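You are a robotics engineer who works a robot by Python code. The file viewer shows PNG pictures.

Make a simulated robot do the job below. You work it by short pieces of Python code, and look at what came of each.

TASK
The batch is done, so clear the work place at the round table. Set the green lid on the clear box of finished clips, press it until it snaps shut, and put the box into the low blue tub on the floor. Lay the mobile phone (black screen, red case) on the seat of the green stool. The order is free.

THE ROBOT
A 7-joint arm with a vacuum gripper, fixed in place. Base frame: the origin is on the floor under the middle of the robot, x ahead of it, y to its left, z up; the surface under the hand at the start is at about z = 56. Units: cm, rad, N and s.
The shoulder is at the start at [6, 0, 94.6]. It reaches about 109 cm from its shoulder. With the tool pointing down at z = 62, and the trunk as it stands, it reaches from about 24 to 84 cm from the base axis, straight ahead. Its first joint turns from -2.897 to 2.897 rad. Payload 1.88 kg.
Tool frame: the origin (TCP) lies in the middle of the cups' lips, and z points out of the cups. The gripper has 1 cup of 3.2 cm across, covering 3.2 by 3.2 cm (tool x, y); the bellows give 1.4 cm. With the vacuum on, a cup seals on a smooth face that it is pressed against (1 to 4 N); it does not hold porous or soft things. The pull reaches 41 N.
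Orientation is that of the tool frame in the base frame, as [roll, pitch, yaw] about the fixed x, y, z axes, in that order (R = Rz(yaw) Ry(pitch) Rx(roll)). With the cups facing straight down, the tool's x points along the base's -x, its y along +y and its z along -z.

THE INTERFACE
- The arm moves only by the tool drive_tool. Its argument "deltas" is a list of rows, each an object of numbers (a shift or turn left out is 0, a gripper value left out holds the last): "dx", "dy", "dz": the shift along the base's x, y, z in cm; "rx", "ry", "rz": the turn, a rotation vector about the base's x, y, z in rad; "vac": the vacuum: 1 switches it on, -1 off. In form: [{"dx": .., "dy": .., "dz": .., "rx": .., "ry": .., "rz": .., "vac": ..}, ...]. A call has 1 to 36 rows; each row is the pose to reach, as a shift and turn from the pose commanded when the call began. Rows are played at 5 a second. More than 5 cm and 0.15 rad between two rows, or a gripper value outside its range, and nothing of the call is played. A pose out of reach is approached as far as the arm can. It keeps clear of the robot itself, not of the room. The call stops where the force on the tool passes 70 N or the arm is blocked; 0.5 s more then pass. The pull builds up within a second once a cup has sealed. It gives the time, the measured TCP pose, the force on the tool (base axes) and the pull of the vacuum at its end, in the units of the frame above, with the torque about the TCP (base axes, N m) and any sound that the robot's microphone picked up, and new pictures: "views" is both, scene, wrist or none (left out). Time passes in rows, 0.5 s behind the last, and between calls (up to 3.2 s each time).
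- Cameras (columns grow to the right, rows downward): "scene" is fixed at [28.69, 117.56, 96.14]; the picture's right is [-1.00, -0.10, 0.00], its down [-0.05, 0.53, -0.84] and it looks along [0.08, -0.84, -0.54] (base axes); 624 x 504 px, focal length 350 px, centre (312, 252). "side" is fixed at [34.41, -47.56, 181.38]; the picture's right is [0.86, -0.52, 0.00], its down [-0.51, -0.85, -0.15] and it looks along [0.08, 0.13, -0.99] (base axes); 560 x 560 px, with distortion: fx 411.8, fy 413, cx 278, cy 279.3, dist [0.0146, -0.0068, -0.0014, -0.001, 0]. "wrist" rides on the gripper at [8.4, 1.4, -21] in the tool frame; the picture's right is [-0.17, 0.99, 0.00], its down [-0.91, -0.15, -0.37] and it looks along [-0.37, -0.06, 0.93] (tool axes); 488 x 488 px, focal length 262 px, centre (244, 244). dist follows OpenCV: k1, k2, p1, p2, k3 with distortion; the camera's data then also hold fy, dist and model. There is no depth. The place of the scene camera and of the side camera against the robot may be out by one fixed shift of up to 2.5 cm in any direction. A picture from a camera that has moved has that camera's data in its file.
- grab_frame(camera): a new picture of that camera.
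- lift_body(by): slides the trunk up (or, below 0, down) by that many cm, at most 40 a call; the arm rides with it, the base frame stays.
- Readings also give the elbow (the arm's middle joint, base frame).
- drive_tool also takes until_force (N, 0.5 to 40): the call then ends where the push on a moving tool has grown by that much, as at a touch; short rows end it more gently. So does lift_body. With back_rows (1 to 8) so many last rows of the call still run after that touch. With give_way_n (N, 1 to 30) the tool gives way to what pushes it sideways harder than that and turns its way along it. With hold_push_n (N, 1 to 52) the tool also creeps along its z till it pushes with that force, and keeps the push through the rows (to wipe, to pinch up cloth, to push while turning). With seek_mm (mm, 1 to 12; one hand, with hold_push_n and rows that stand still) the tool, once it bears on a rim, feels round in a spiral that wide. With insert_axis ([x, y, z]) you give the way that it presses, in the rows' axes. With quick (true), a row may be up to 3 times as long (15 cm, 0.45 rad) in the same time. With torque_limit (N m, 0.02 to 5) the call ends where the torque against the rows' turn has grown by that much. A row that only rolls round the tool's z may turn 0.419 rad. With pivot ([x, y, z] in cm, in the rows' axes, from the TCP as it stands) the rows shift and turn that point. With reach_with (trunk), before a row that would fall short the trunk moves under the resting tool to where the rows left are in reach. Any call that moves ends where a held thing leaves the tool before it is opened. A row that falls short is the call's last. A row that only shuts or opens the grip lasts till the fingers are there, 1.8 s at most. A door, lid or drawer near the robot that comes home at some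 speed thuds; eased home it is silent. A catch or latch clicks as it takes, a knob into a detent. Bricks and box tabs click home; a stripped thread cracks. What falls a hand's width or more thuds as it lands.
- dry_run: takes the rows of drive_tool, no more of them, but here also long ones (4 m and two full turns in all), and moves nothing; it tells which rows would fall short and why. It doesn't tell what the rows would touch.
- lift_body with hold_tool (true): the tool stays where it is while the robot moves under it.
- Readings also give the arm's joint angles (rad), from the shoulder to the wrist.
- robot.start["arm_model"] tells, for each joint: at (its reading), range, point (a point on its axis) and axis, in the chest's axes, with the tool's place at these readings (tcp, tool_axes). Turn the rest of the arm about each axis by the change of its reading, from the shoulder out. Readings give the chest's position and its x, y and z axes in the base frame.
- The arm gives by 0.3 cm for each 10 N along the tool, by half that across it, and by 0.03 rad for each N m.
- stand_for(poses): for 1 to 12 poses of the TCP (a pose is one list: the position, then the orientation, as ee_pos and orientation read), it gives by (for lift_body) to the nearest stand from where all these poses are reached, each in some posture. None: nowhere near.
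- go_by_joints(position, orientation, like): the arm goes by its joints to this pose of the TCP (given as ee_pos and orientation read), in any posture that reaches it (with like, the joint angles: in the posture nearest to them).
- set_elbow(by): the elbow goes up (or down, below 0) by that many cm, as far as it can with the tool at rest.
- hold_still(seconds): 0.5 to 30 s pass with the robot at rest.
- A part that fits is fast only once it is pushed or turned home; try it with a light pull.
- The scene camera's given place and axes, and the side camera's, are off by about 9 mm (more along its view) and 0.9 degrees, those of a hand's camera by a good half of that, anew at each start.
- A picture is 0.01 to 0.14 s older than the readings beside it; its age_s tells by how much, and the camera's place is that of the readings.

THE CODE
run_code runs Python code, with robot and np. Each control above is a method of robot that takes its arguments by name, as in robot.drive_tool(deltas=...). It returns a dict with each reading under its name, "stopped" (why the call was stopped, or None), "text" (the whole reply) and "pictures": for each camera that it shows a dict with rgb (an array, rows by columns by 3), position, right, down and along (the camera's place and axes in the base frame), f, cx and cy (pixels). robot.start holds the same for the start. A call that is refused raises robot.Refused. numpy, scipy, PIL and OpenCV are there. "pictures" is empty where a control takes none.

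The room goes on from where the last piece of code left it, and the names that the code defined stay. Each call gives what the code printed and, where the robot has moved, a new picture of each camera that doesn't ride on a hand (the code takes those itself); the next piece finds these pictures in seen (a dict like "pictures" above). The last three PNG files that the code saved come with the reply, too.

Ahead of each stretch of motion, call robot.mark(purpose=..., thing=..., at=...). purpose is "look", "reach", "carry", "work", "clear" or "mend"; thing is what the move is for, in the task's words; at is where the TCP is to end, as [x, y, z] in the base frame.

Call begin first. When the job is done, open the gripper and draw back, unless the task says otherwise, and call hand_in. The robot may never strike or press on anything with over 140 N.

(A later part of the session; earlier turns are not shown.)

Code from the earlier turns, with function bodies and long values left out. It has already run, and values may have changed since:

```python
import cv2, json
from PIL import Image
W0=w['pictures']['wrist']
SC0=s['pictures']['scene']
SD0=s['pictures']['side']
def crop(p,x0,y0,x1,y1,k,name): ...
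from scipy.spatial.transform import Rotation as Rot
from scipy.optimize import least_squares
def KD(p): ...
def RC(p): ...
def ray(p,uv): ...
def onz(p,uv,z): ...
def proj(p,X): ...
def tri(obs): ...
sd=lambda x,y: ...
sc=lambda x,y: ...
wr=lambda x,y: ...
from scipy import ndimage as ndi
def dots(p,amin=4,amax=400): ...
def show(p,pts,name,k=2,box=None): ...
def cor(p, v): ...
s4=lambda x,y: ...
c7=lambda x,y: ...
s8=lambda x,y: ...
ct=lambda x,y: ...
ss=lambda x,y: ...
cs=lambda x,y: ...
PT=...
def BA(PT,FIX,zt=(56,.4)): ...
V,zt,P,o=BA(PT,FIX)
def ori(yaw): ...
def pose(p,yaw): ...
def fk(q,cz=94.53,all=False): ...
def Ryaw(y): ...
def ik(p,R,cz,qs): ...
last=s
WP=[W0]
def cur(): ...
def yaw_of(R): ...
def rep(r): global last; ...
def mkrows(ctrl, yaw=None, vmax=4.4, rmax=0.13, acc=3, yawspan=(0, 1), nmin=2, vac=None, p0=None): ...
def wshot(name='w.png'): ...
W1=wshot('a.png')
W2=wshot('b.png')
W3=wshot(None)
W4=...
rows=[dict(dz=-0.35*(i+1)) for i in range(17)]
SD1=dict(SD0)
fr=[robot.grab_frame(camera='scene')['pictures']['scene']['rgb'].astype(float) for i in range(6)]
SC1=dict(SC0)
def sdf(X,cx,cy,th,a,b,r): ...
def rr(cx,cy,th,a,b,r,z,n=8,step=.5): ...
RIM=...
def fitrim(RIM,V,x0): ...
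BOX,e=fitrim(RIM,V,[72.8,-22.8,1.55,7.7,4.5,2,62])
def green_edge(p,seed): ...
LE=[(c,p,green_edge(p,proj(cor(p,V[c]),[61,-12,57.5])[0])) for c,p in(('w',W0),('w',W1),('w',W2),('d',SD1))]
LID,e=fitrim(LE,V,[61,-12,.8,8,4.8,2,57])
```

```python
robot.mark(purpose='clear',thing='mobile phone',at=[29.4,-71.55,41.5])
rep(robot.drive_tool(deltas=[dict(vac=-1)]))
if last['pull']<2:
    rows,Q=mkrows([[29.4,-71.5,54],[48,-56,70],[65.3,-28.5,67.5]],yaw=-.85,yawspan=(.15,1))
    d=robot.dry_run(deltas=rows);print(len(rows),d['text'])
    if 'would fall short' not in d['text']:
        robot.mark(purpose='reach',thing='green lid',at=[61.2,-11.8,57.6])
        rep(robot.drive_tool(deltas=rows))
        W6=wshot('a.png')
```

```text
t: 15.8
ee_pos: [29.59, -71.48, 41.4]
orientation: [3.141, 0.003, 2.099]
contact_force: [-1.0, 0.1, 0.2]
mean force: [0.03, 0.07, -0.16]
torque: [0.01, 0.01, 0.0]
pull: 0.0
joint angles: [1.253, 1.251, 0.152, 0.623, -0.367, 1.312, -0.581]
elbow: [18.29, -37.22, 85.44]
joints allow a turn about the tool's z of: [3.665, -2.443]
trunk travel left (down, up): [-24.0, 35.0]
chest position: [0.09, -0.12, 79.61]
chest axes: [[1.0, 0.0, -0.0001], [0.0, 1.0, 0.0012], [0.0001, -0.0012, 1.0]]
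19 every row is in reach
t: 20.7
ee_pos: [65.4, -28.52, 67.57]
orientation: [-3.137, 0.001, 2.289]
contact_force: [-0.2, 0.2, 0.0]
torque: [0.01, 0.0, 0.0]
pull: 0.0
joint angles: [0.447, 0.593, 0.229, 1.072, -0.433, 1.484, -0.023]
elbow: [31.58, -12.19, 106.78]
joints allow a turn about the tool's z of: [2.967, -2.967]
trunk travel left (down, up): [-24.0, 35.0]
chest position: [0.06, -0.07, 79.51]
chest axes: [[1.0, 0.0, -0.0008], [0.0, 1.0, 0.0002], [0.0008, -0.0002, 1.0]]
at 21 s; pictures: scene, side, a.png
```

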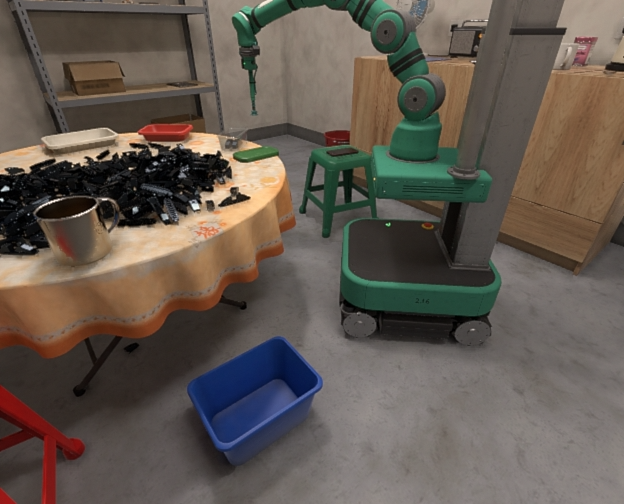

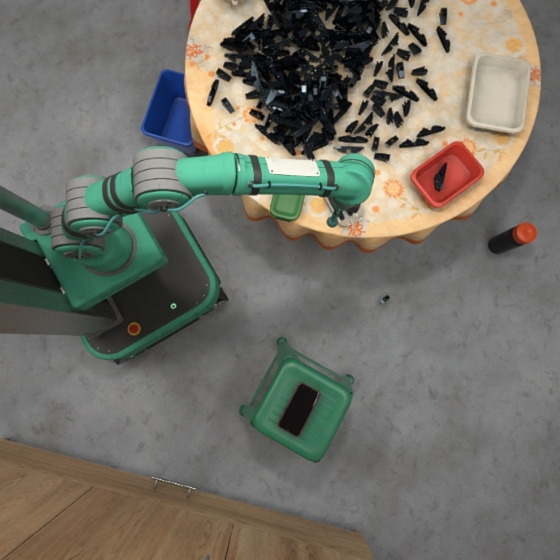

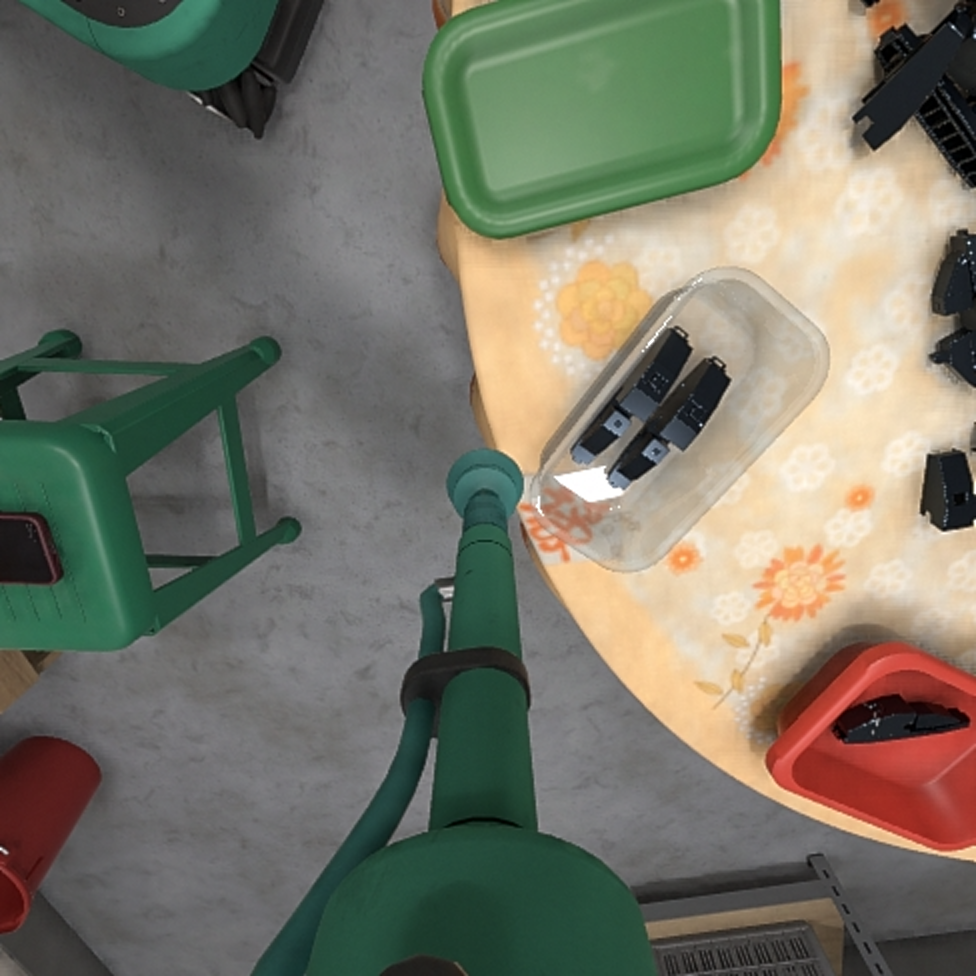

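```python
def rect(p,x0,x1,y0,y1,z,res=0.05):
    xs=np.arange(x0,x1,res);ys=np.arange(y0,y1,res)
    Xg,Yg=np.meshgrid(xs,ys,indexing='ij')
    c=(np.c_[Xg.ravel(),Yg.ravel(),np.full(Xg.size,z)]-p['position'])@RC(p).T
    if 'dist' in p: uv=proj(p,np.c_[Xg.ravel(),Yg.ravel(),np.full(Xg.size,z)])
    else: uv=c[:,:2]/c[:,2:]*p['f']+[p['cx'],p['cy']]
    uv=(uv-.5).astype(np.float32).reshape(len(xs),len(ys),2)
    return cv2.remap(np.ascontiguousarray(p['rgb']),uv[...,0],uv[...,1],cv2.INTER_CUBIC)
def match(pa,pb,X,h=1.8,sr=1.0,res=.04):
    A=rect(pa,X[0]-h,X[0]+h-1e-6,X[1]-h,X[1]+h-1e-6,X[2],res).astype(np.float32)
    B=rect(pb,X[0]-h-sr,X[0]+h+sr-1e-6,X[1]-h-sr,X[1]+h+sr-1e-6,X[2],res).astype(np.float32)
    A=cv2.GaussianBlur(A,(0,0),2.5);B=cv2.GaussianBlur(B,(0,0),2.5)
    m=cv2.matchTemplate(B,A,cv2.TM_CCOEFF_NORMED);i,j=np.unravel_index(m.argmax(),m.shape)
    ok=0<i<m.shape[0]-1 and 0<j<m.shape[1]-1 and A[...,0].min()>150 and B[i:i+A.shape[0],j:j+A.shape[1],0].min()>150
    return (m.max() if ok else 0),np.array([X[0]+i*res-sr,X[1]+j*res-sr,X[2]])
ZT=56.1
seeds=[(W6,wr(*q)) for q in [(600,308),(682,557),(859,497),(800,583),(806,467),(872,370),(752,232),(868,200),(756,550),(730,607),(888,577),(822,145),(848,528)]]+\
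      [(W2,wr(*q)) for q in [(165,400),(243,398),(185,497),(262,542),(575,300),(793,517),(828,548),(915,562),(700,300),(748,358),(208,822),(185,893),(190,930),(245,770)]]+\
      [(W1,wr(*q)) for q in [(835,405),(930,342),(913,413)]]
PT2={}
pics=[('w',W0),('w',W1),('w',W2),('w',W3),('w',W6),('d',SD1)]
for i,(p,uv) in enumerate(seeds):
    pa=cor(p,V['w']);X=onz(pa,uv,ZT)[0];obs=[('w',p,np.array(uv),.3)]
    for c,pb in pics:
        if pb is p: continue
        pbc=cor(pb,V[c]);sc_,Xb=match(pa,pbc,X,h=1.4)
        if sc_>0.88: obs.append((c,pb,proj(pbc,Xb)[0],.3))
    if len(obs)>1: PT2['m%d'%i]=('T',obs)
print({k:len(v[1]) for k,v in PT2.items()})
crop(W6,255,125,425,295,7,'a.png')
crop(seen['scene'],228,80,278,130,16,'b.png');crop(seen['side'],310,195,360,245,16,'c.png')
SC6,SD6=seen['scene'],seen['side']
for w in WP:
    R=Rot.from_euler('xyz',w['ori']).as_matrix();print(R.T@(w['position']-w['ee']),proj(w,w['ee']))
```

```text
{'m0': 3, 'm1': 3, 'm2': 6, 'm3': 3, 'm4': 5, 'm5': 5, 'm6': 4, 'm7': 2, 'm8': 4, 'm9': 3, 'm10': 4, 'm12': 6, 'm14': 5, 'm15': 3, 'm17': 5, 'm19': 4, 'm20': 4, 'm21': 2, 'm22': 5, 'm23': 4, 'm24': 6, 'm25': 6, 'm26': 6, 'm27': 3, 'm28': 3, 'm29': 3}
[  8.401   1.298 -21.219] [[245.368 243.618]]
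[  8.381   1.233 -20.901] [[246.083 244.581]]
[  8.452   1.313 -20.942] [[245.2   245.058]]
[  8.391   1.483 -21.111] [[242.936 243.539]]
[  8.434   1.441 -21.225] [[243.174 243.776]]
[  8.369   1.635 -20.995] [[240.685 245.441]]
[  8.41    1.441 -21.105] [[243.259 244.737]]
at 21 s; pictures: a.png, b.png, c.png
```

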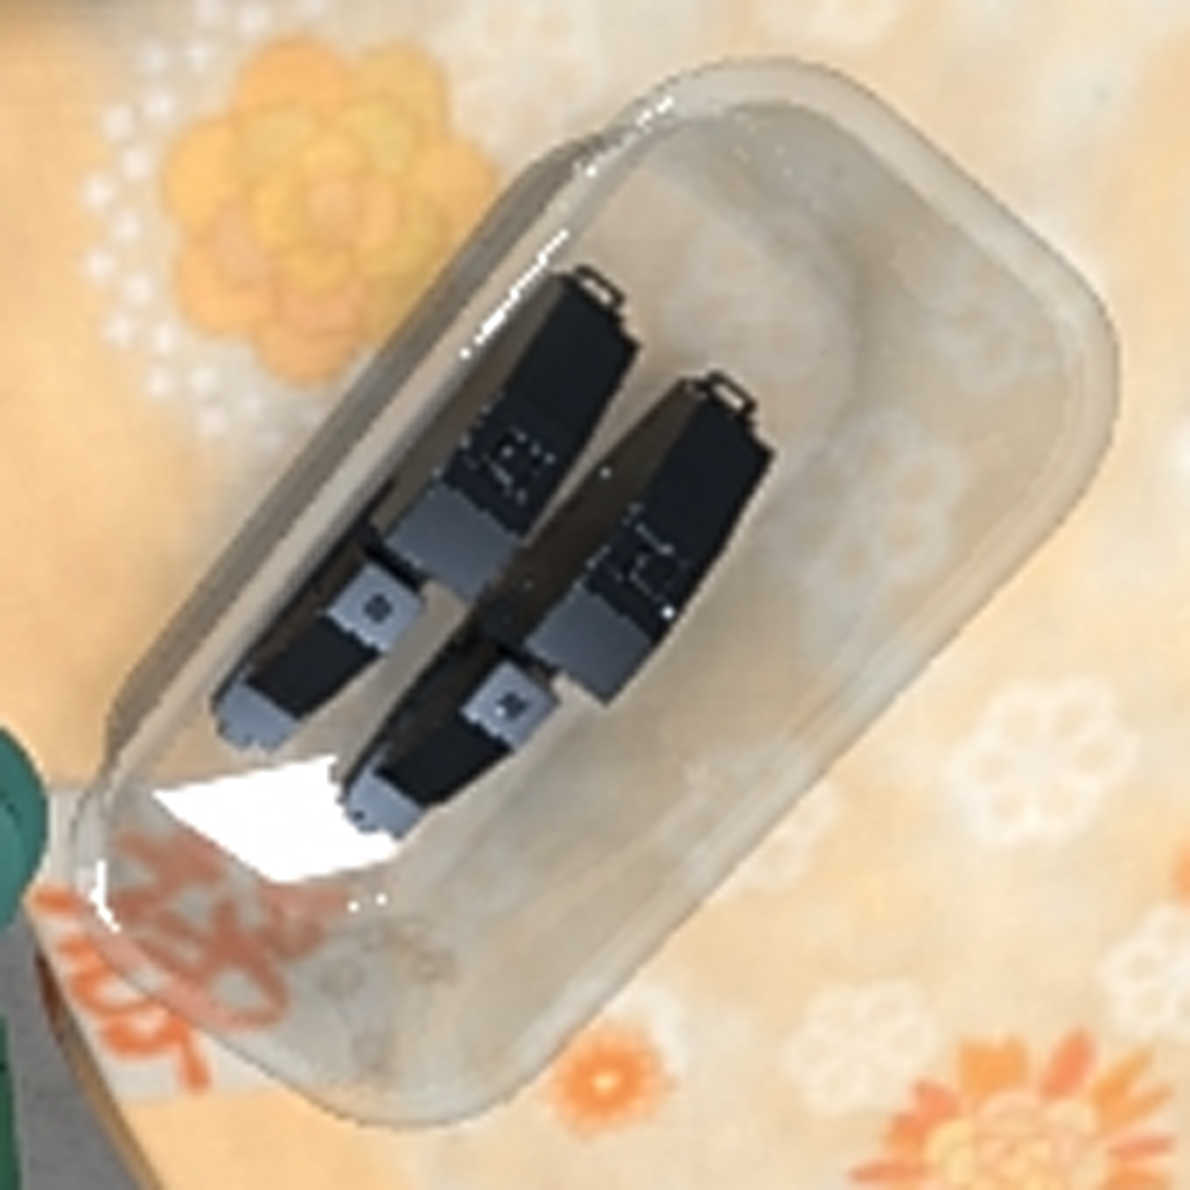

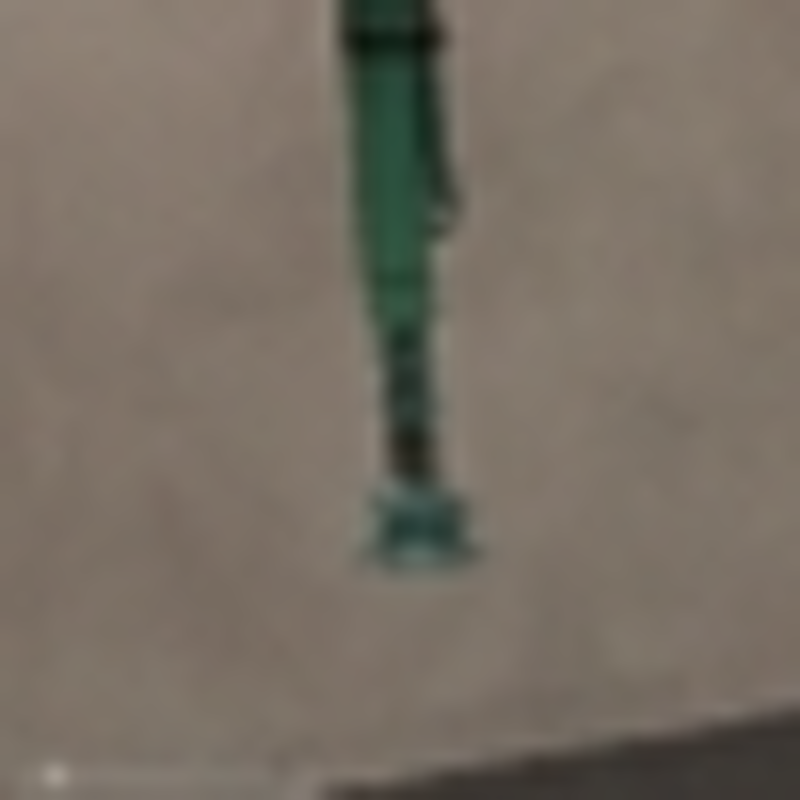

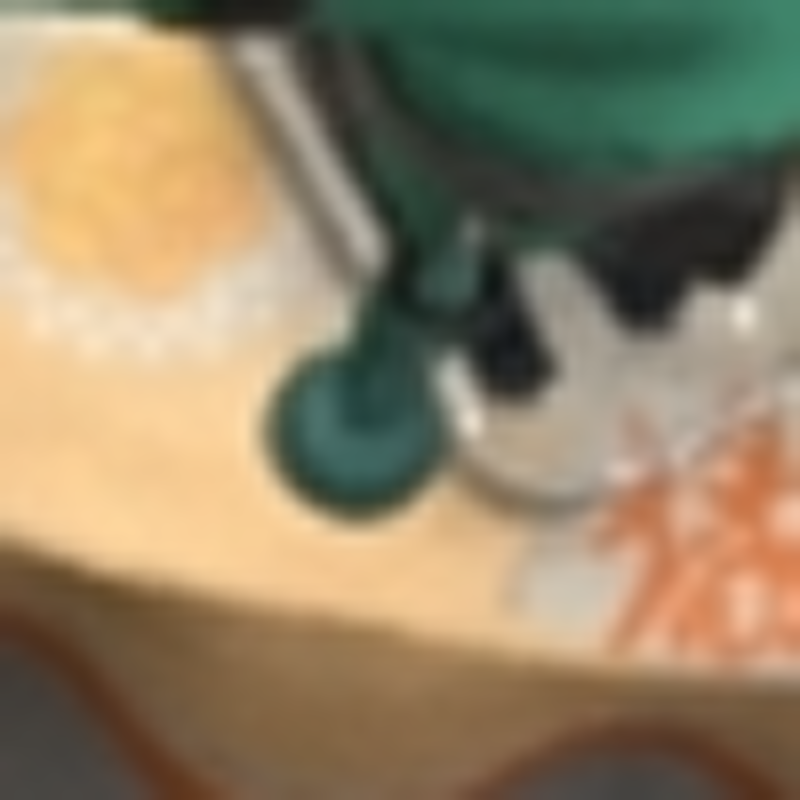

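```python
OFF=np.array([8.405,1.405,-21.04])
RTC=Rot.from_matrix([Rot.from_euler('xyz',w['ori']).as_matrix().T@RC(w).T for w in WP]).mean().as_matrix()
def toolR(w): return RC(w).T@RTC.T
def tcp(w): return w['position']-toolR(w)@OFF
for w in WP: print(tcp(w),w['ee'],round(yaw_of(toolR(w)),4),toolR(w)[:,2])
FIX=[('w',W0,(242.67,242.5),.3,None),('d',SD0,s8(756,408),.4,tcp(W0)),('c',SC0,(225+388/16,25+562/16),.4,tcp(W0)),
     ('d',SD0,(310+355/16,195+432/16),.4,tcp(W6)),('c',SC0,(228+420/16,80+558/16),.4,tcp(W6))]
def fproj(p,X):
    c=(np.array(X,float).reshape(-1,3)-p['position'])@RC(p).T;x,y=c[:,0]/c[:,2],c[:,1]/c[:,2]
    if 'dist' in p:
        k1,k2,p1,p2,k3=p['dist'];r2=x*x+y*y;g=1+k1*r2+k2*r2*r2
        x,y=x*g+2*p1*x*y+p2*(r2+2*x*x),y*g+p1*(r2+2*y*y)+2*p2*x*y
    return np.c_[x*p['f']+p['cx'],y*p.get('fy',p['f'])+p['cy']]
def BA2(PT,FIX,zt=(56,.3),sp=.04,sr=.001):
    names=list(PT)
    X0=[tri([(cor(o[1],V[o[0]]),np.array(o[2])) for o in PT[n][1]])[0] if PT[n][0]=='F' else onz(cor(PT[n][1][0][1],V[PT[n][1][0][0]]),PT[n][1][0][2],56)[0] for n in names]
    G={}
    for i,n in enumerate(names):
        for c,p,uv,sg in PT[n][1]: G.setdefault(id(p),[c,p,[],[],[]]);g=G[id(p)];g[2].append(i);g[3].append(uv);g[4].append(sg)
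    wid=[k for k,g in G.items() if g[0]=='w'];nw=len(wid);b=19+6*nw
    T=np.array([PT[n][0]=='T' for n in names])
    x0=np.r_[V['w'],V['d'],V['c'],zt[0],np.zeros(6*nw),np.ravel(X0)]
    def res(x):
        VV={'w':x[:6],'d':x[6:12],'c':x[12:18]};X=x[b:].reshape(-1,3);E=x[19:b].reshape(-1,6)
        r=[x[:3]/.35,x[3:6]/.006,x[6:9]/1.5,x[9:12]/.011,x[12:15]/1.5,x[15:18]/.011,[(x[18]-zt[0])/zt[1]],(X[T,2]-x[18])/.02,(E[:,:3]/sp).ravel(),(E[:,3:]/sr).ravel()]
        for k,(c,p,I,U,S) in G.items():
            v=VV[c]+(E[wid.index(k)] if c=='w' else 0)
            e=((fproj(cor(p,v),X[I])-np.array(U))/np.array(S)[:,None]).ravel()
            r.append(np.sign(e)*np.sqrt(8*(np.sqrt(1+e*e/4)-1)))
        for c,p,uv,sg,Xf in FIX: r.append((fproj(cor(p,VV[c]),tcp(p) if Xf is None else Xf)[0]-uv)/sg)
        return np.concatenate(r)
    o=least_squares(res,x0,x_scale='jac');x=o.x
    sdv=np.sqrt(np.diag(np.linalg.inv(o.jac.T@o.jac)))
    print('cost',o.cost,len(o.fun)-len(x),'sd',sdv[:6],sdv[18]);print(x[19:b].reshape(-1,6))
    return {'w':x[:6],'d':x[6:12],'c':x[12:18]},x[18],{n:x[b+3*i:b+3+3*i] for i,n in enumerate(names)},{k:x[19+6*i:25+6*i] for i,k in enumerate(wid)}
PT['foot'][1].append(('w',W6,wr(265,350),1.5));PT['foot2'][1].append(('w',W6,wr(288,529),1.5))
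V,ZT,P,EW=BA2({**PT,**PT2},FIX)
print(V,ZT)
def C(p,c='w'): return cor(p,V[c]+EW.get(id(p),0))
RIM.append(('w',W6,np.array([(770,58),(700,73),(850,80),(900,122),(1000,208),(1080,280),(1118,370),(1105,480),(1060,555),(950,678),(830,812),(700,950),(560,1085),(480,1122),(400,1130),(320,1105),(230,1043),(120,965),(72,880),(85,810),(200,632),(330,462),(460,300),(560,190),(630,118)])/7+[255,125]))
def fitrim(RIM,x0,zfix=None):
    def r(x):
        z=x[6] if zfix is None else zfix
        return np.concatenate([sdf(onz(C(p,c),uv,z),*x[:6])/(np.linalg.norm(p['position']-np.array([x[0],x[1],z]))/p['f']) for c,p,uv in RIM]+[[(x[6]-z)]])
    o=least_squares(r,x0,loss='soft_l1',f_scale=.5);return o.x,np.sqrt(np.mean(o.fun**2))
BOX,e=fitrim(RIM,BOX);print('box',BOX,e)
print(fitrim(RIM[-1:],BOX,BOX[6]))
def overlay(p,c,shape,name,half=11,res=.022,z=None):
    z=shape[6] if z is None else z
    im=rect(C(p,c),shape[0]-half,shape[0]+half,shape[1]-half,shape[1]+half,z,res)
    for q in rr(*shape):
        cv2.circle(im,(int(round((q[1]-shape[1]+half)/res)),int(round((q[0]-shape[0]+half)/res))),1,(255,0,0),-1)
    Image.fromarray(im).save(name)
overlay(W6,'w',BOX,'a.png');overlay(W1,'w',BOX,'b.png');overlay(W2,'w',BOX,'c.png')
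```

```text
[55.532 10.215 89.726] [55.54 10.35 89.55] -0.0009 [-0.001 -0.001 -1.   ]
[55.599 10.118 74.6  ] [55.58 10.32 74.74] -0.0011 [-0.    -0.002 -1.   ]
[57.277  7.145 58.5  ] [57.31  7.26 58.59] -0.0021 [-0.    -0.001 -1.   ]
[57.296  7.208 57.423] [57.23  7.14 57.33] 0.0003 [ 0.002 -0.001 -1.   ]
[ 29.469 -71.442  44.665] [ 29.42 -71.47  44.47] -1.0425 [ 0.003 -0.006 -1.   ]
[ 29.615 -71.398  41.431] [ 29.38 -71.55  41.5 ] -1.0407 [ 0.001 -0.002 -1.   ]
[ 65.418 -28.458  67.622] [ 65.4  -28.52  67.57] -0.8534 [-0.003 -0.002 -1.   ]
cost 26.489793451247436 226 sd [0.037 0.037 0.125 0.001 0.001 0.002] 0.12715542270707691
[[-0.018  0.006  0.076 -0.    -0.    -0.   ]
 [-0.019  0.022  0.01  -0.001 -0.001  0.   ]
 [ 0.041  0.001 -0.062 -0.001  0.001 -0.   ]
 [ 0.022  0.032 -0.019 -0.     0.001 -0.001]
 [-0.011 -0.051  0.     0.001 -0.     0.001]]
{'w': array([ 0.004, -0.045,  0.434, -0.01 ,  0.004, -0.003]), 'd': array([ 0.553,  1.176,  0.317, -0.003,  0.007, -0.005]), 'c': array([ 0.943, -1.118, -0.309, -0.004, -0.001, -0.001])} 56.05568877375936
box [ 73.607 -23.068   1.523   8.135   4.787   3.039  61.826] 0.7844261043007708
(array([ 73.657, -23.059,   1.524,   8.106,   4.858,   3.163,  61.826]), np.float64(0.5657696181816045))
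at 21 s; pictures: a.png, b.png, c.png
```

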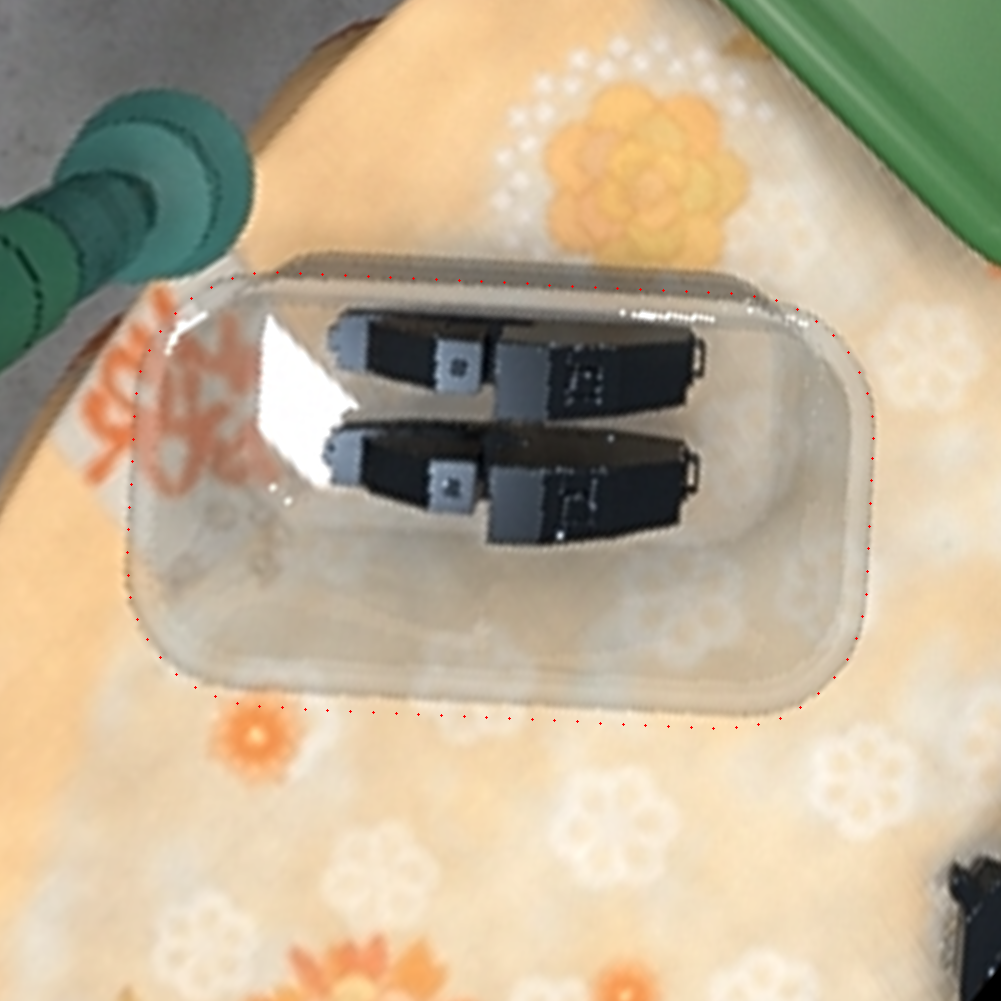

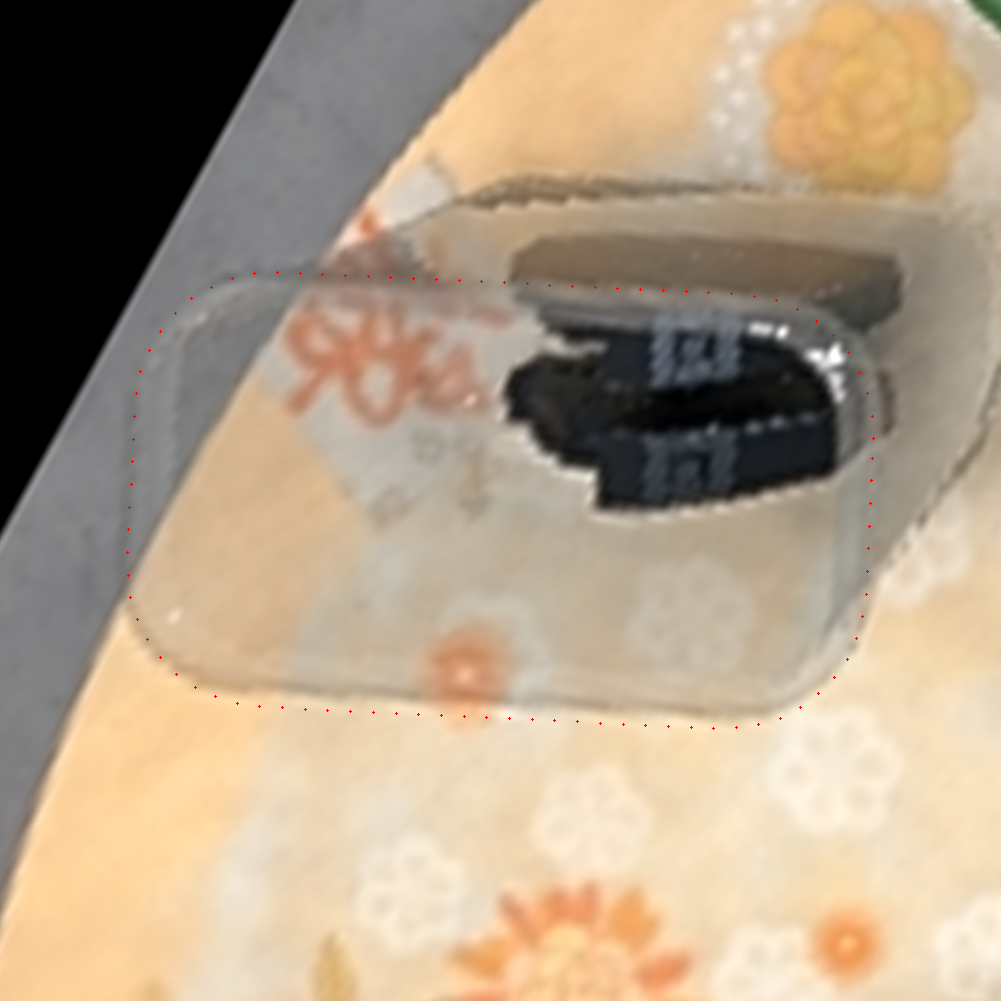

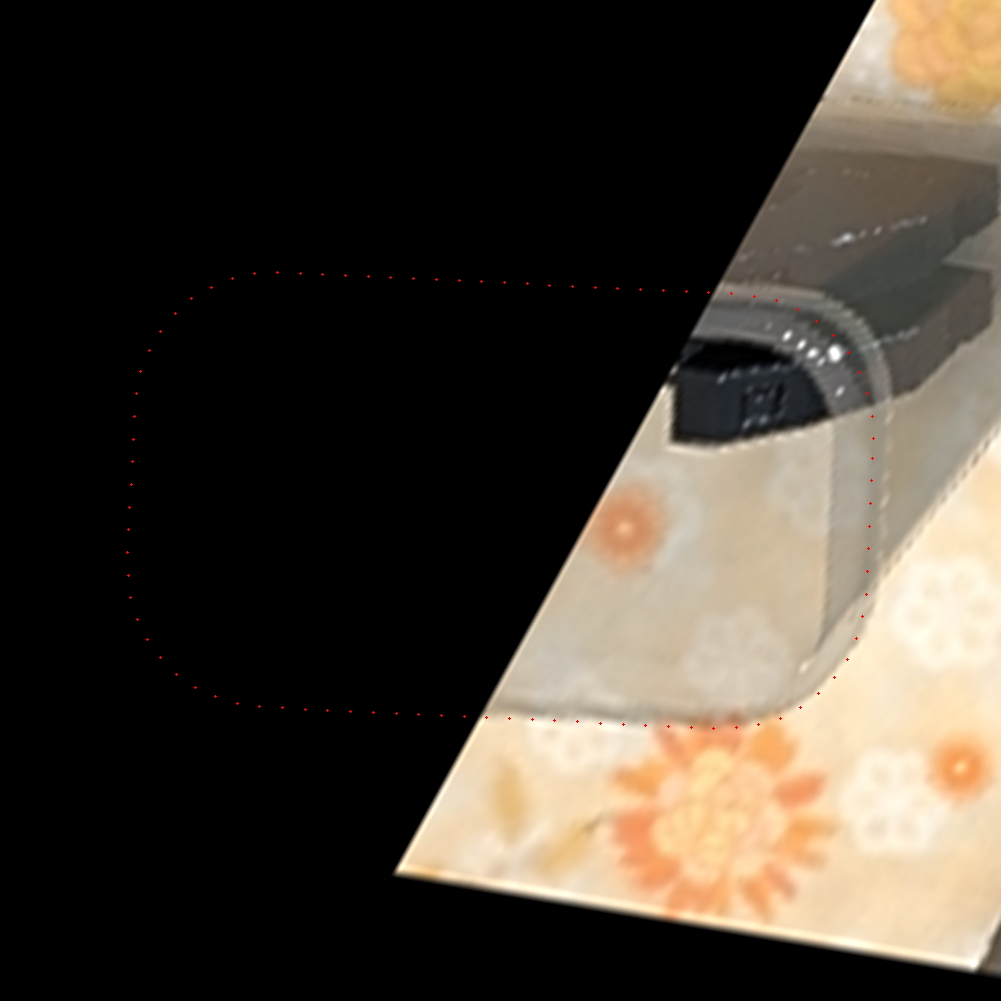

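```python
def sample(pc,X):
    uv=(fproj(pc,X.reshape(-1,3))-.5).astype(np.float32).reshape(X.shape[0],X.shape[1],2)
    return cv2.remap(pc['rgb'].astype(np.float32),uv[...,0],uv[...,1],cv2.INTER_CUBIC)
def unroll(pc,shape,w=1.2,res=.015,step=.035):
    Q=rr(*shape,n=30,step=step);T=np.roll(Q,-1,0)-np.roll(Q,1,0);T/=np.linalg.norm(T,axis=1)[:,None]
    N=np.c_[T[:,1],-T[:,0],0*T[:,0]];t=np.arange(-w,w+1e-6,res)
    X=Q[None]+t[:,None,None]*N[None]
    return sample(pc,X),X,t
B1=np.array([73.47,-23.08,1.523,8.17,4.65,2.85,61.83])
ims=[]
for c,p in(('w',W6),('w',W1),('w',W0),('w',W2),('d',SD1)):
    im,X,t=unroll(C(p,c),B1);im=np.clip(im,0,255).astype(np.uint8).copy();im[80,::12]=(255,0,0);ims.append(im)
Image.fromarray(np.vstack(ims)).save('a.png')
LE=[(c,p,green_edge(p,proj(C(p,c),[61.3,-11.7,57.5])[0])) for c,p in(('w',W0),('w',W1),('w',W2),('d',SD1))]
e6=green_edge(W6,(300,50));LE.append(('w',W6,e6))
LID,e=fitrim(LE,LID);print('lid',LID,e)
overlay(W6,'w',LID,'b.png');overlay(W1,'w',LID,'c.png')
```

```text
lid [ 61.513 -11.661   0.783   8.464   5.253   3.324  57.415] 1.3708953257738559
at 21 s; pictures: a.png, b.png, c.png
```

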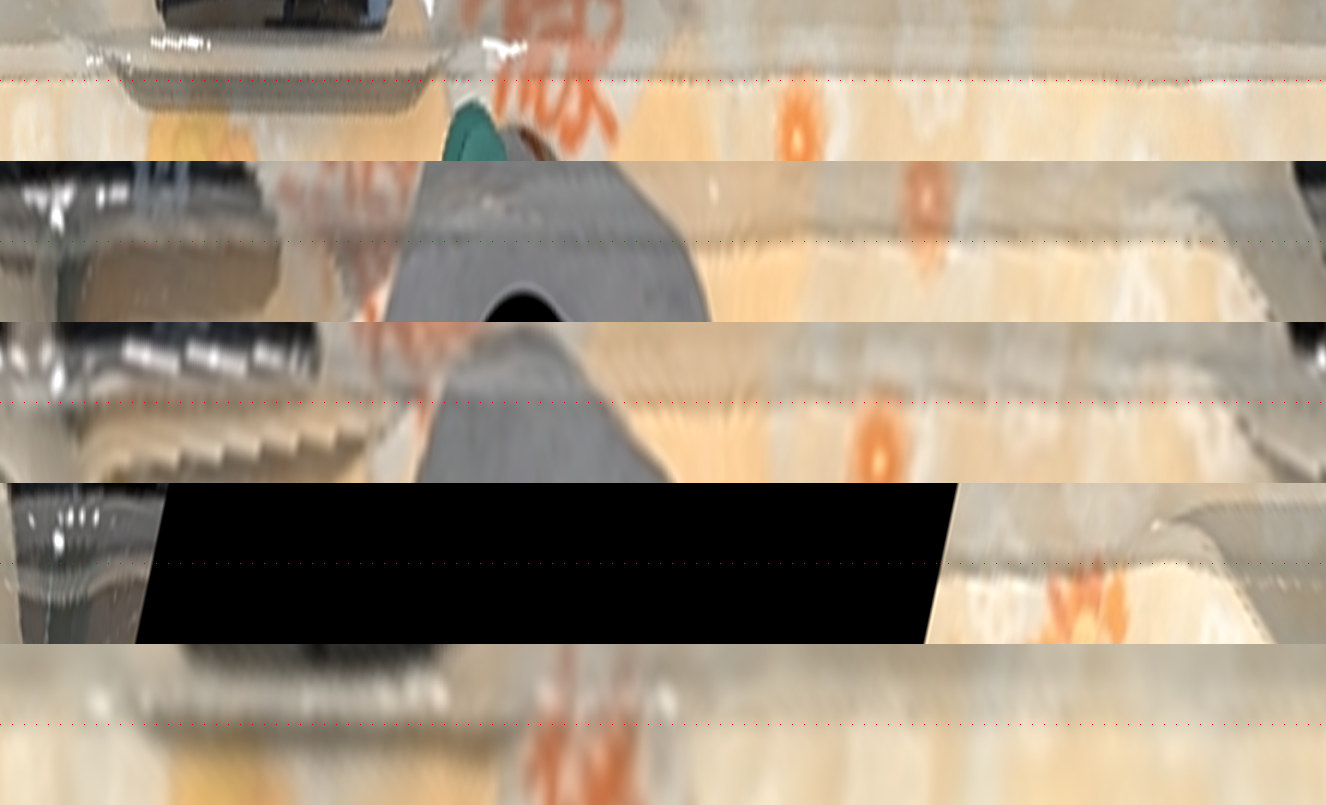

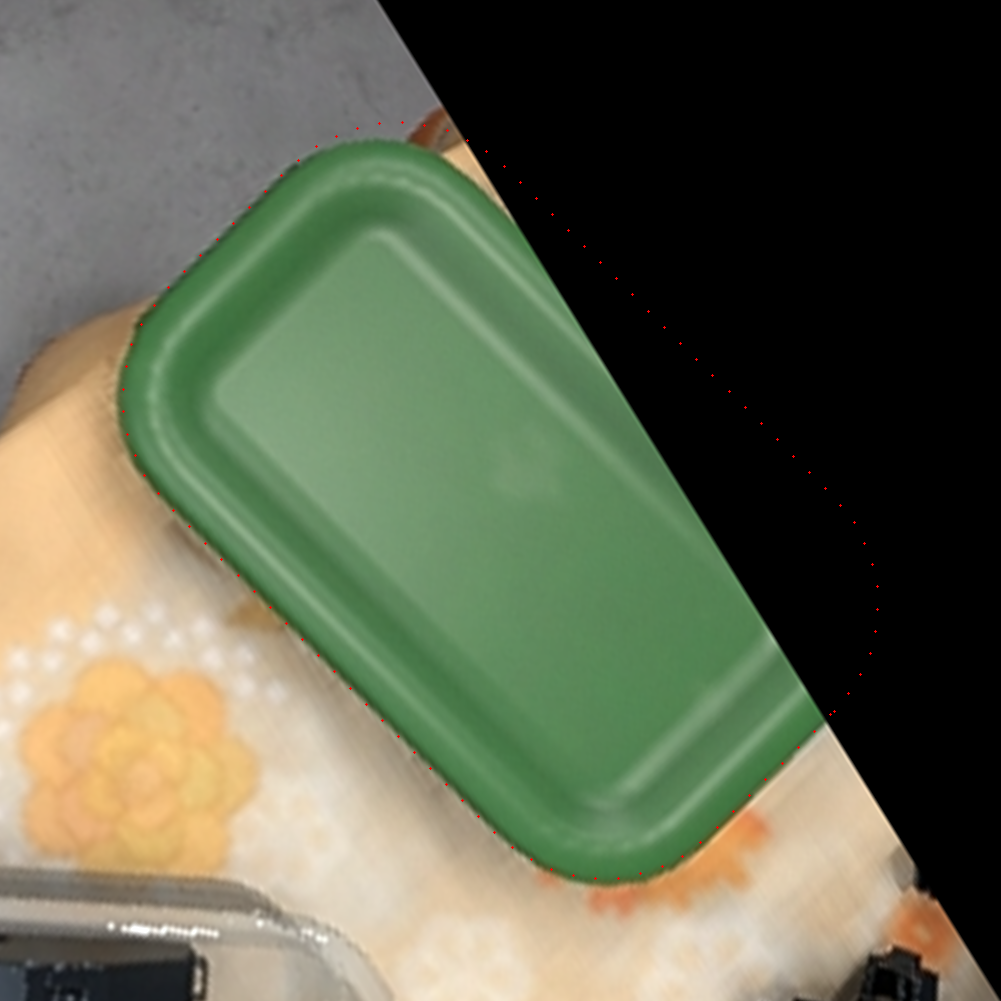

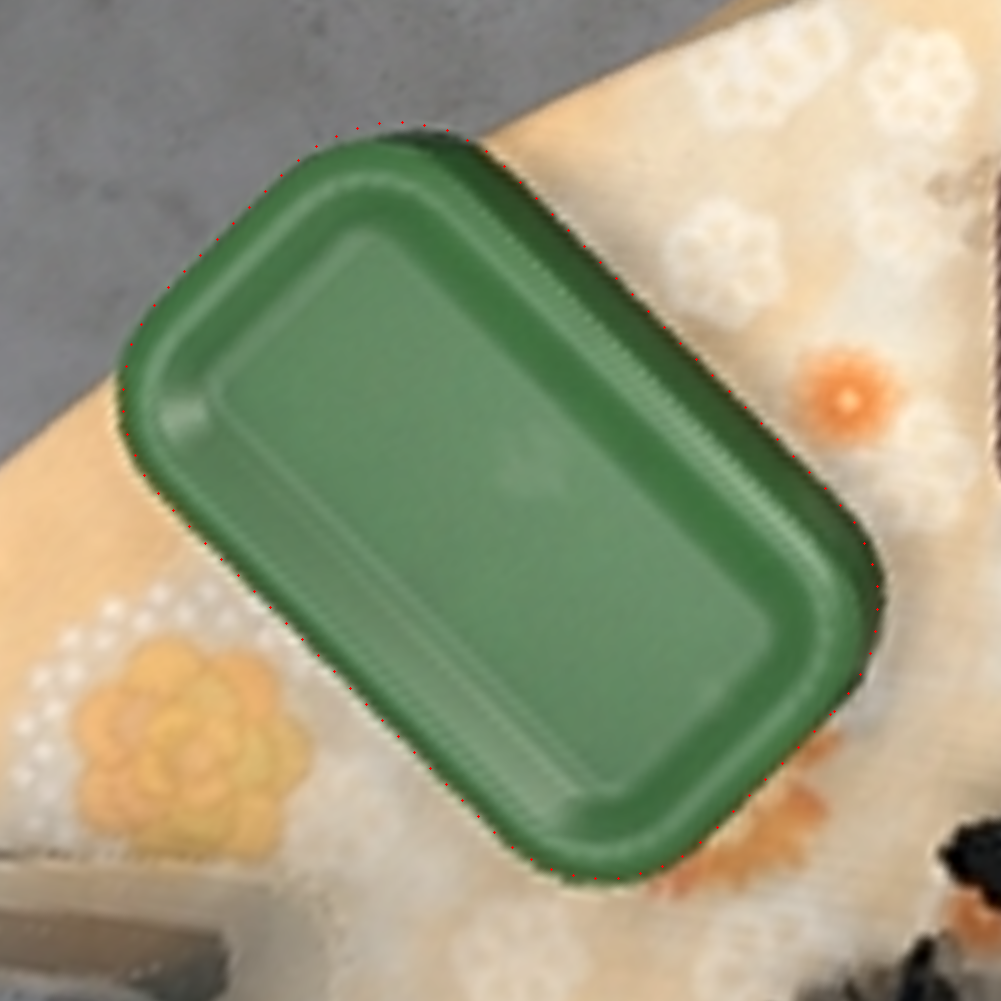

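```python
def fitprism(E,x0,z0=None,z1=None,fixshape=None,Cf=None):
    Cf=Cf or C
    D=[(Cf(p,c)['position'],ray(Cf(p,c),uv),p['f']) for c,p,uv in E]
    def r(x):
        a=x[6] if z0 is None else z0;b=x[7] if z1 is None else z1
        sh=x[3:6] if fixshape is None else np.array(fixshape)
        out=[[x[6]-a,x[7]-b],x[3:6]-sh]
        for o,d,f in D:
            m=np.min([sdf(o+d*((z-o[2])/d[:,2])[:,None],*x[:3],*sh) for z in np.linspace(a,b,7)],0)
            out.append(m/(np.linalg.norm(o-[x[0],x[1],b])/f))
        return np.concatenate(out)
    o=least_squares(r,x0,loss='soft_l1',f_scale=.4);return o.x,np.median(np.abs(o.fun))
def refine_edge(p,uv):
    # sub-pixel edge: strongest step of the red channel along the contour's normal
    im=p['rgb'][...,0].astype(np.float32);out=[]
    for i in range(2,len(uv)-2):
        t=uv[i+2]-uv[i-2];L=np.linalg.norm(t)
        if L>16: continue
        n=np.array([t[1],-t[0]])/L;k=np.arange(-2,2.01,.1)
        Q=uv[i]+k[:,None]*n-.5
        if Q.min()<1: continue
        v=np.mean([ndi.map_coordinates(im,(Q+j*t/L)[:,::-1].T,order=1) for j in(-1,-.5,0,.5,1)],0)
        g=np.abs(ndi.gaussian_filter1d(v,4,order=1));out.append(uv[i]+k[g.argmax()]*n)
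    return np.array(out)
LE2=[(c,p,refine_edge(p,uv)) for c,p,uv in LE]
LP,e=fitprism(LE2,np.r_[LID[:6],56.1,57.5]);print(LP,e)
LP,e=fitprism(LE2,np.r_[LID[:6],56.1,57.5],z0=ZT);print(LP,e)
for E in LE2: print(fitprism([E],LP,z0=LP[6],z1=LP[7],fixshape=LP[3:6]))
# box edges from unrolled pictures (column,row)
def fromun(p,c,pts):
    im,X,t=unroll(C(p,c),B1);return (c,p,fproj(C(p,c),np.array([X[r,cc] for cc,r in pts])))
ims=[]
for c,p in(('w',W6),):
    im,X,t=unroll(C(p,c),B1,w=.9,res=.005);im=ndi.gaussian_filter1d(im,5,axis=1);im=np.clip((im-100)*1.7,0,255).astype(np.uint8).copy()
    for r_ in(140,160,180,200,220): im[r_,::(6 if r_==180 else 18)]=(0,0,255)
    ims.append(im)
im,X,t=unroll(C(W2),B1,w=.9,res=.005);im=ndi.gaussian_filter1d(im,5,axis=1);im=np.clip(im,0,255).astype(np.uint8).copy()
for r_ in(140,160,180,200,220): im[r_,::(6 if r_==180 else 18)]=(0,0,255)
ims.append(im)
Image.fromarray(np.vstack(ims)).save('a.png')
```

```text
[ 61.771 -11.898   0.783   8.477   4.833   3.044  55.952  57.533] 0.10141834853290789
[ 61.755 -11.874   0.784   8.478   4.87    3.076  56.056  57.526] 0.1319781322055997
(array([ 61.771, -11.888,   0.785,   8.478,   4.87 ,   3.076,  56.056,  57.526]), np.float64(0.10113076836113817))
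(array([ 61.775, -11.862,   0.783,   8.478,   4.87 ,   3.076,  56.056,  57.526]), np.float64(0.13262659180382846))
(array([ 61.736, -11.878,   0.782,   8.478,   4.87 ,   3.076,  56.056,  57.526]), np.float64(0.12148580692371996))
(array([ 61.731, -11.946,   0.788,   8.478,   4.87 ,   3.076,  56.056,  57.526]), np.float64(0.09158250056454297))
(array([ 61.758, -11.876,   0.786,   8.478,   4.87 ,   3.076,  56.056,  57.526]), np.float64(0.10133199878740819))
at 21 s; pictures: a.png
```

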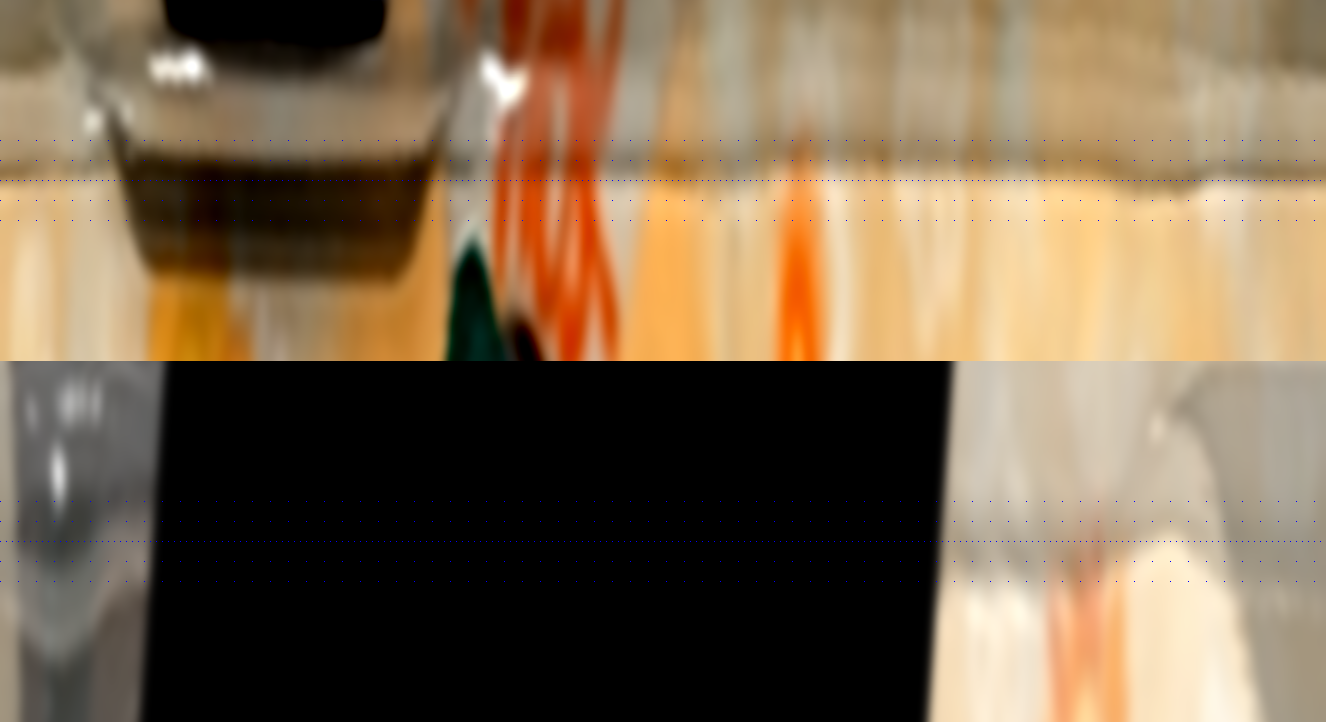

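```python
BOXC=np.array([73.51,-23.07]);BOXA=1.519;BOXZ=62.0
def here(w): return (tcp(w)*2+w['ee'])/3
rows,Q=mkrows([[61.76,-11.88,66.5],[61.76,-11.88,58.9]],yaw=-.787,p0=here(W6))
rep(robot.drive_tool(deltas=rows))
W7=wshot('a.png');print(tcp(W7),yaw_of(toolR(W7)))
```

```text
t: 22.7
ee_pos: [61.48, -11.86, 58.73]
orientation: [3.14, 0.003, 2.361]
contact_force: [-0.5, -0.2, 0.6]
torque: [0.03, 0.02, -0.02]
pull: 0.1
joint angles: [0.211, 0.346, 0.457, 1.412, -0.291, 1.084, 0.276]
elbow: [29.19, -5.02, 109.54]
joints allow a turn about the tool's z of: [2.618, -3.142]
trunk travel left (down, up): [-24.0, 35.0]
chest position: [0.05, -0.04, 79.51]
chest axes: [[1.0, 0.0001, -0.0007], [-0.0001, 1.0, -0.0001], [0.0007, 0.0001, 1.0]]
[ 61.557 -12.02   58.703] -0.7823289517697403
at 23 s; pictures: scene, side, a.png
```

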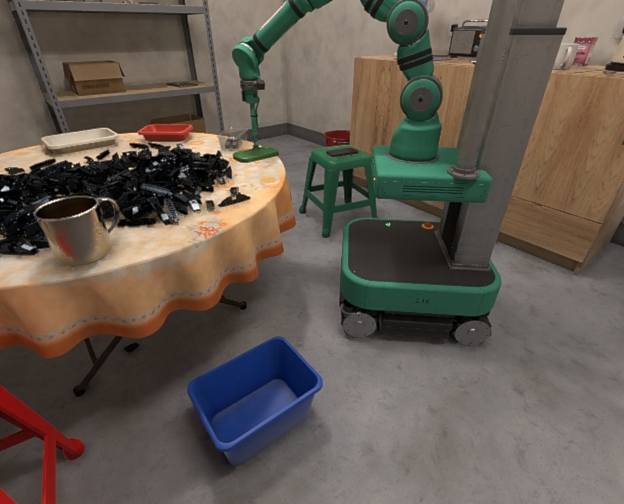

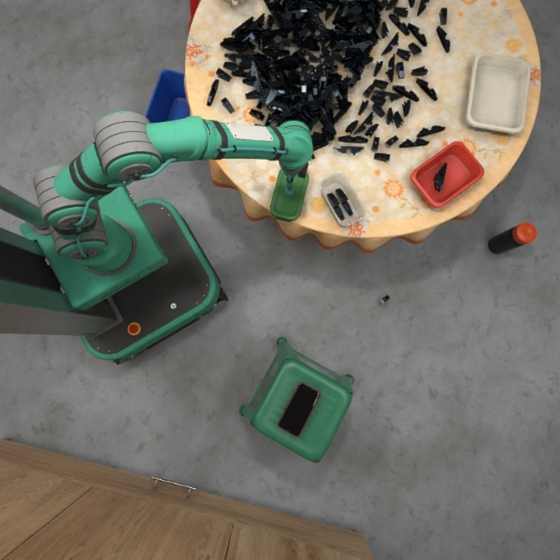

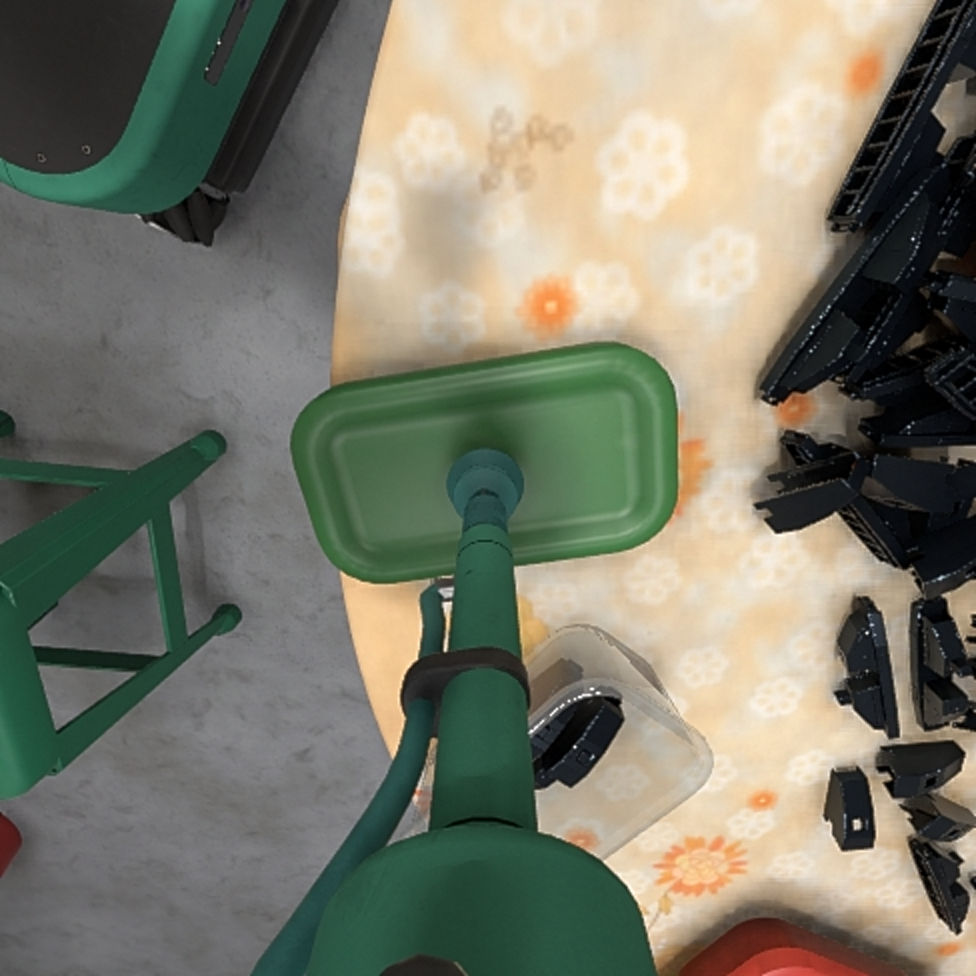

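```python
def lid_edge(p):
    im=p['rgb'].astype(float);g=np.minimum((im[...,1]-im[...,0])/(im[...,1]+im[...,0]+1),1)
    q=dict(p);r=p['rgb'].copy();r[292:,190:275]=(200,150,100);r[320:]=(200,150,100);q['rgb']=r
    uv=refine_edge(p,green_edge(q,(200,240)))
    return uv[~((uv[:,0]>205)&(uv[:,0]<264)&(uv[:,1]>255))&~((uv[:,0]>186)&(uv[:,0]<279)&(uv[:,1]>289))]
e7=lid_edge(W7)
L7,e=fitprism([('w',W7,e7)],LP,z0=LP[6],z1=LP[7]);print(L7,e)
d=L7[:2]-tcp(W7)[:2];print(d)
assert np.linalg.norm(d)<.6
rows=[dict(dx=float(d[0]*min(1,(i+1)/2)),dy=float(d[1]*min(1,(i+1)/2)),dz=-0.3*(i+1),vac=1) for i in range(9)]
rep(robot.drive_tool(deltas=rows,until_force=3.5))
W8=wshot('a.png');print(tcp(W8),yaw_of(toolR(W8)))
e8=lid_edge(W8)
L8,e=fitprism([('w',W8,e8)],LP,z0=LP[6],z1=LP[7]);print(L8,e)
```

```text
[ 61.689 -11.99    0.785   8.401   4.825   2.945  56.056  57.526] 0.11070875477690875
[0.131 0.03 ]
t: 24.6
ee_pos: [61.66, -11.69, 57.34]
orientation: [-3.141, 0.001, 2.361]
contact_force: [-0.2, -0.5, -0.3]
torque: [-0.01, -0.01, 0.0]
pull: 40.4
joint angles: [0.209, 0.365, 0.471, 1.405, -0.283, 1.052, 0.288]
elbow: [29.86, -5.05, 108.5]
joints allow a turn about the tool's z of: [2.618, -3.316]
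trunk travel left (down, up): [-24.0, 35.0]
chest position: [-0.1, -0.02, 79.55]
chest axes: [[1.0, 0.0, 0.0007], [0.0, 1.0, -0.0004], [-0.0007, 0.0004, 1.0]]
stopped in row 7: the force on the tool changed by as much as was asked; the commanded pose now lies on the row's line, as far along as the tool got
[ 61.69  -11.813  57.188] -0.7805850209187608
[ 61.716 -11.751   0.785   8.417   4.836   2.957  56.056  57.526] 0.11811739620707018
at 25 s; pictures: scene, side, a.png
```

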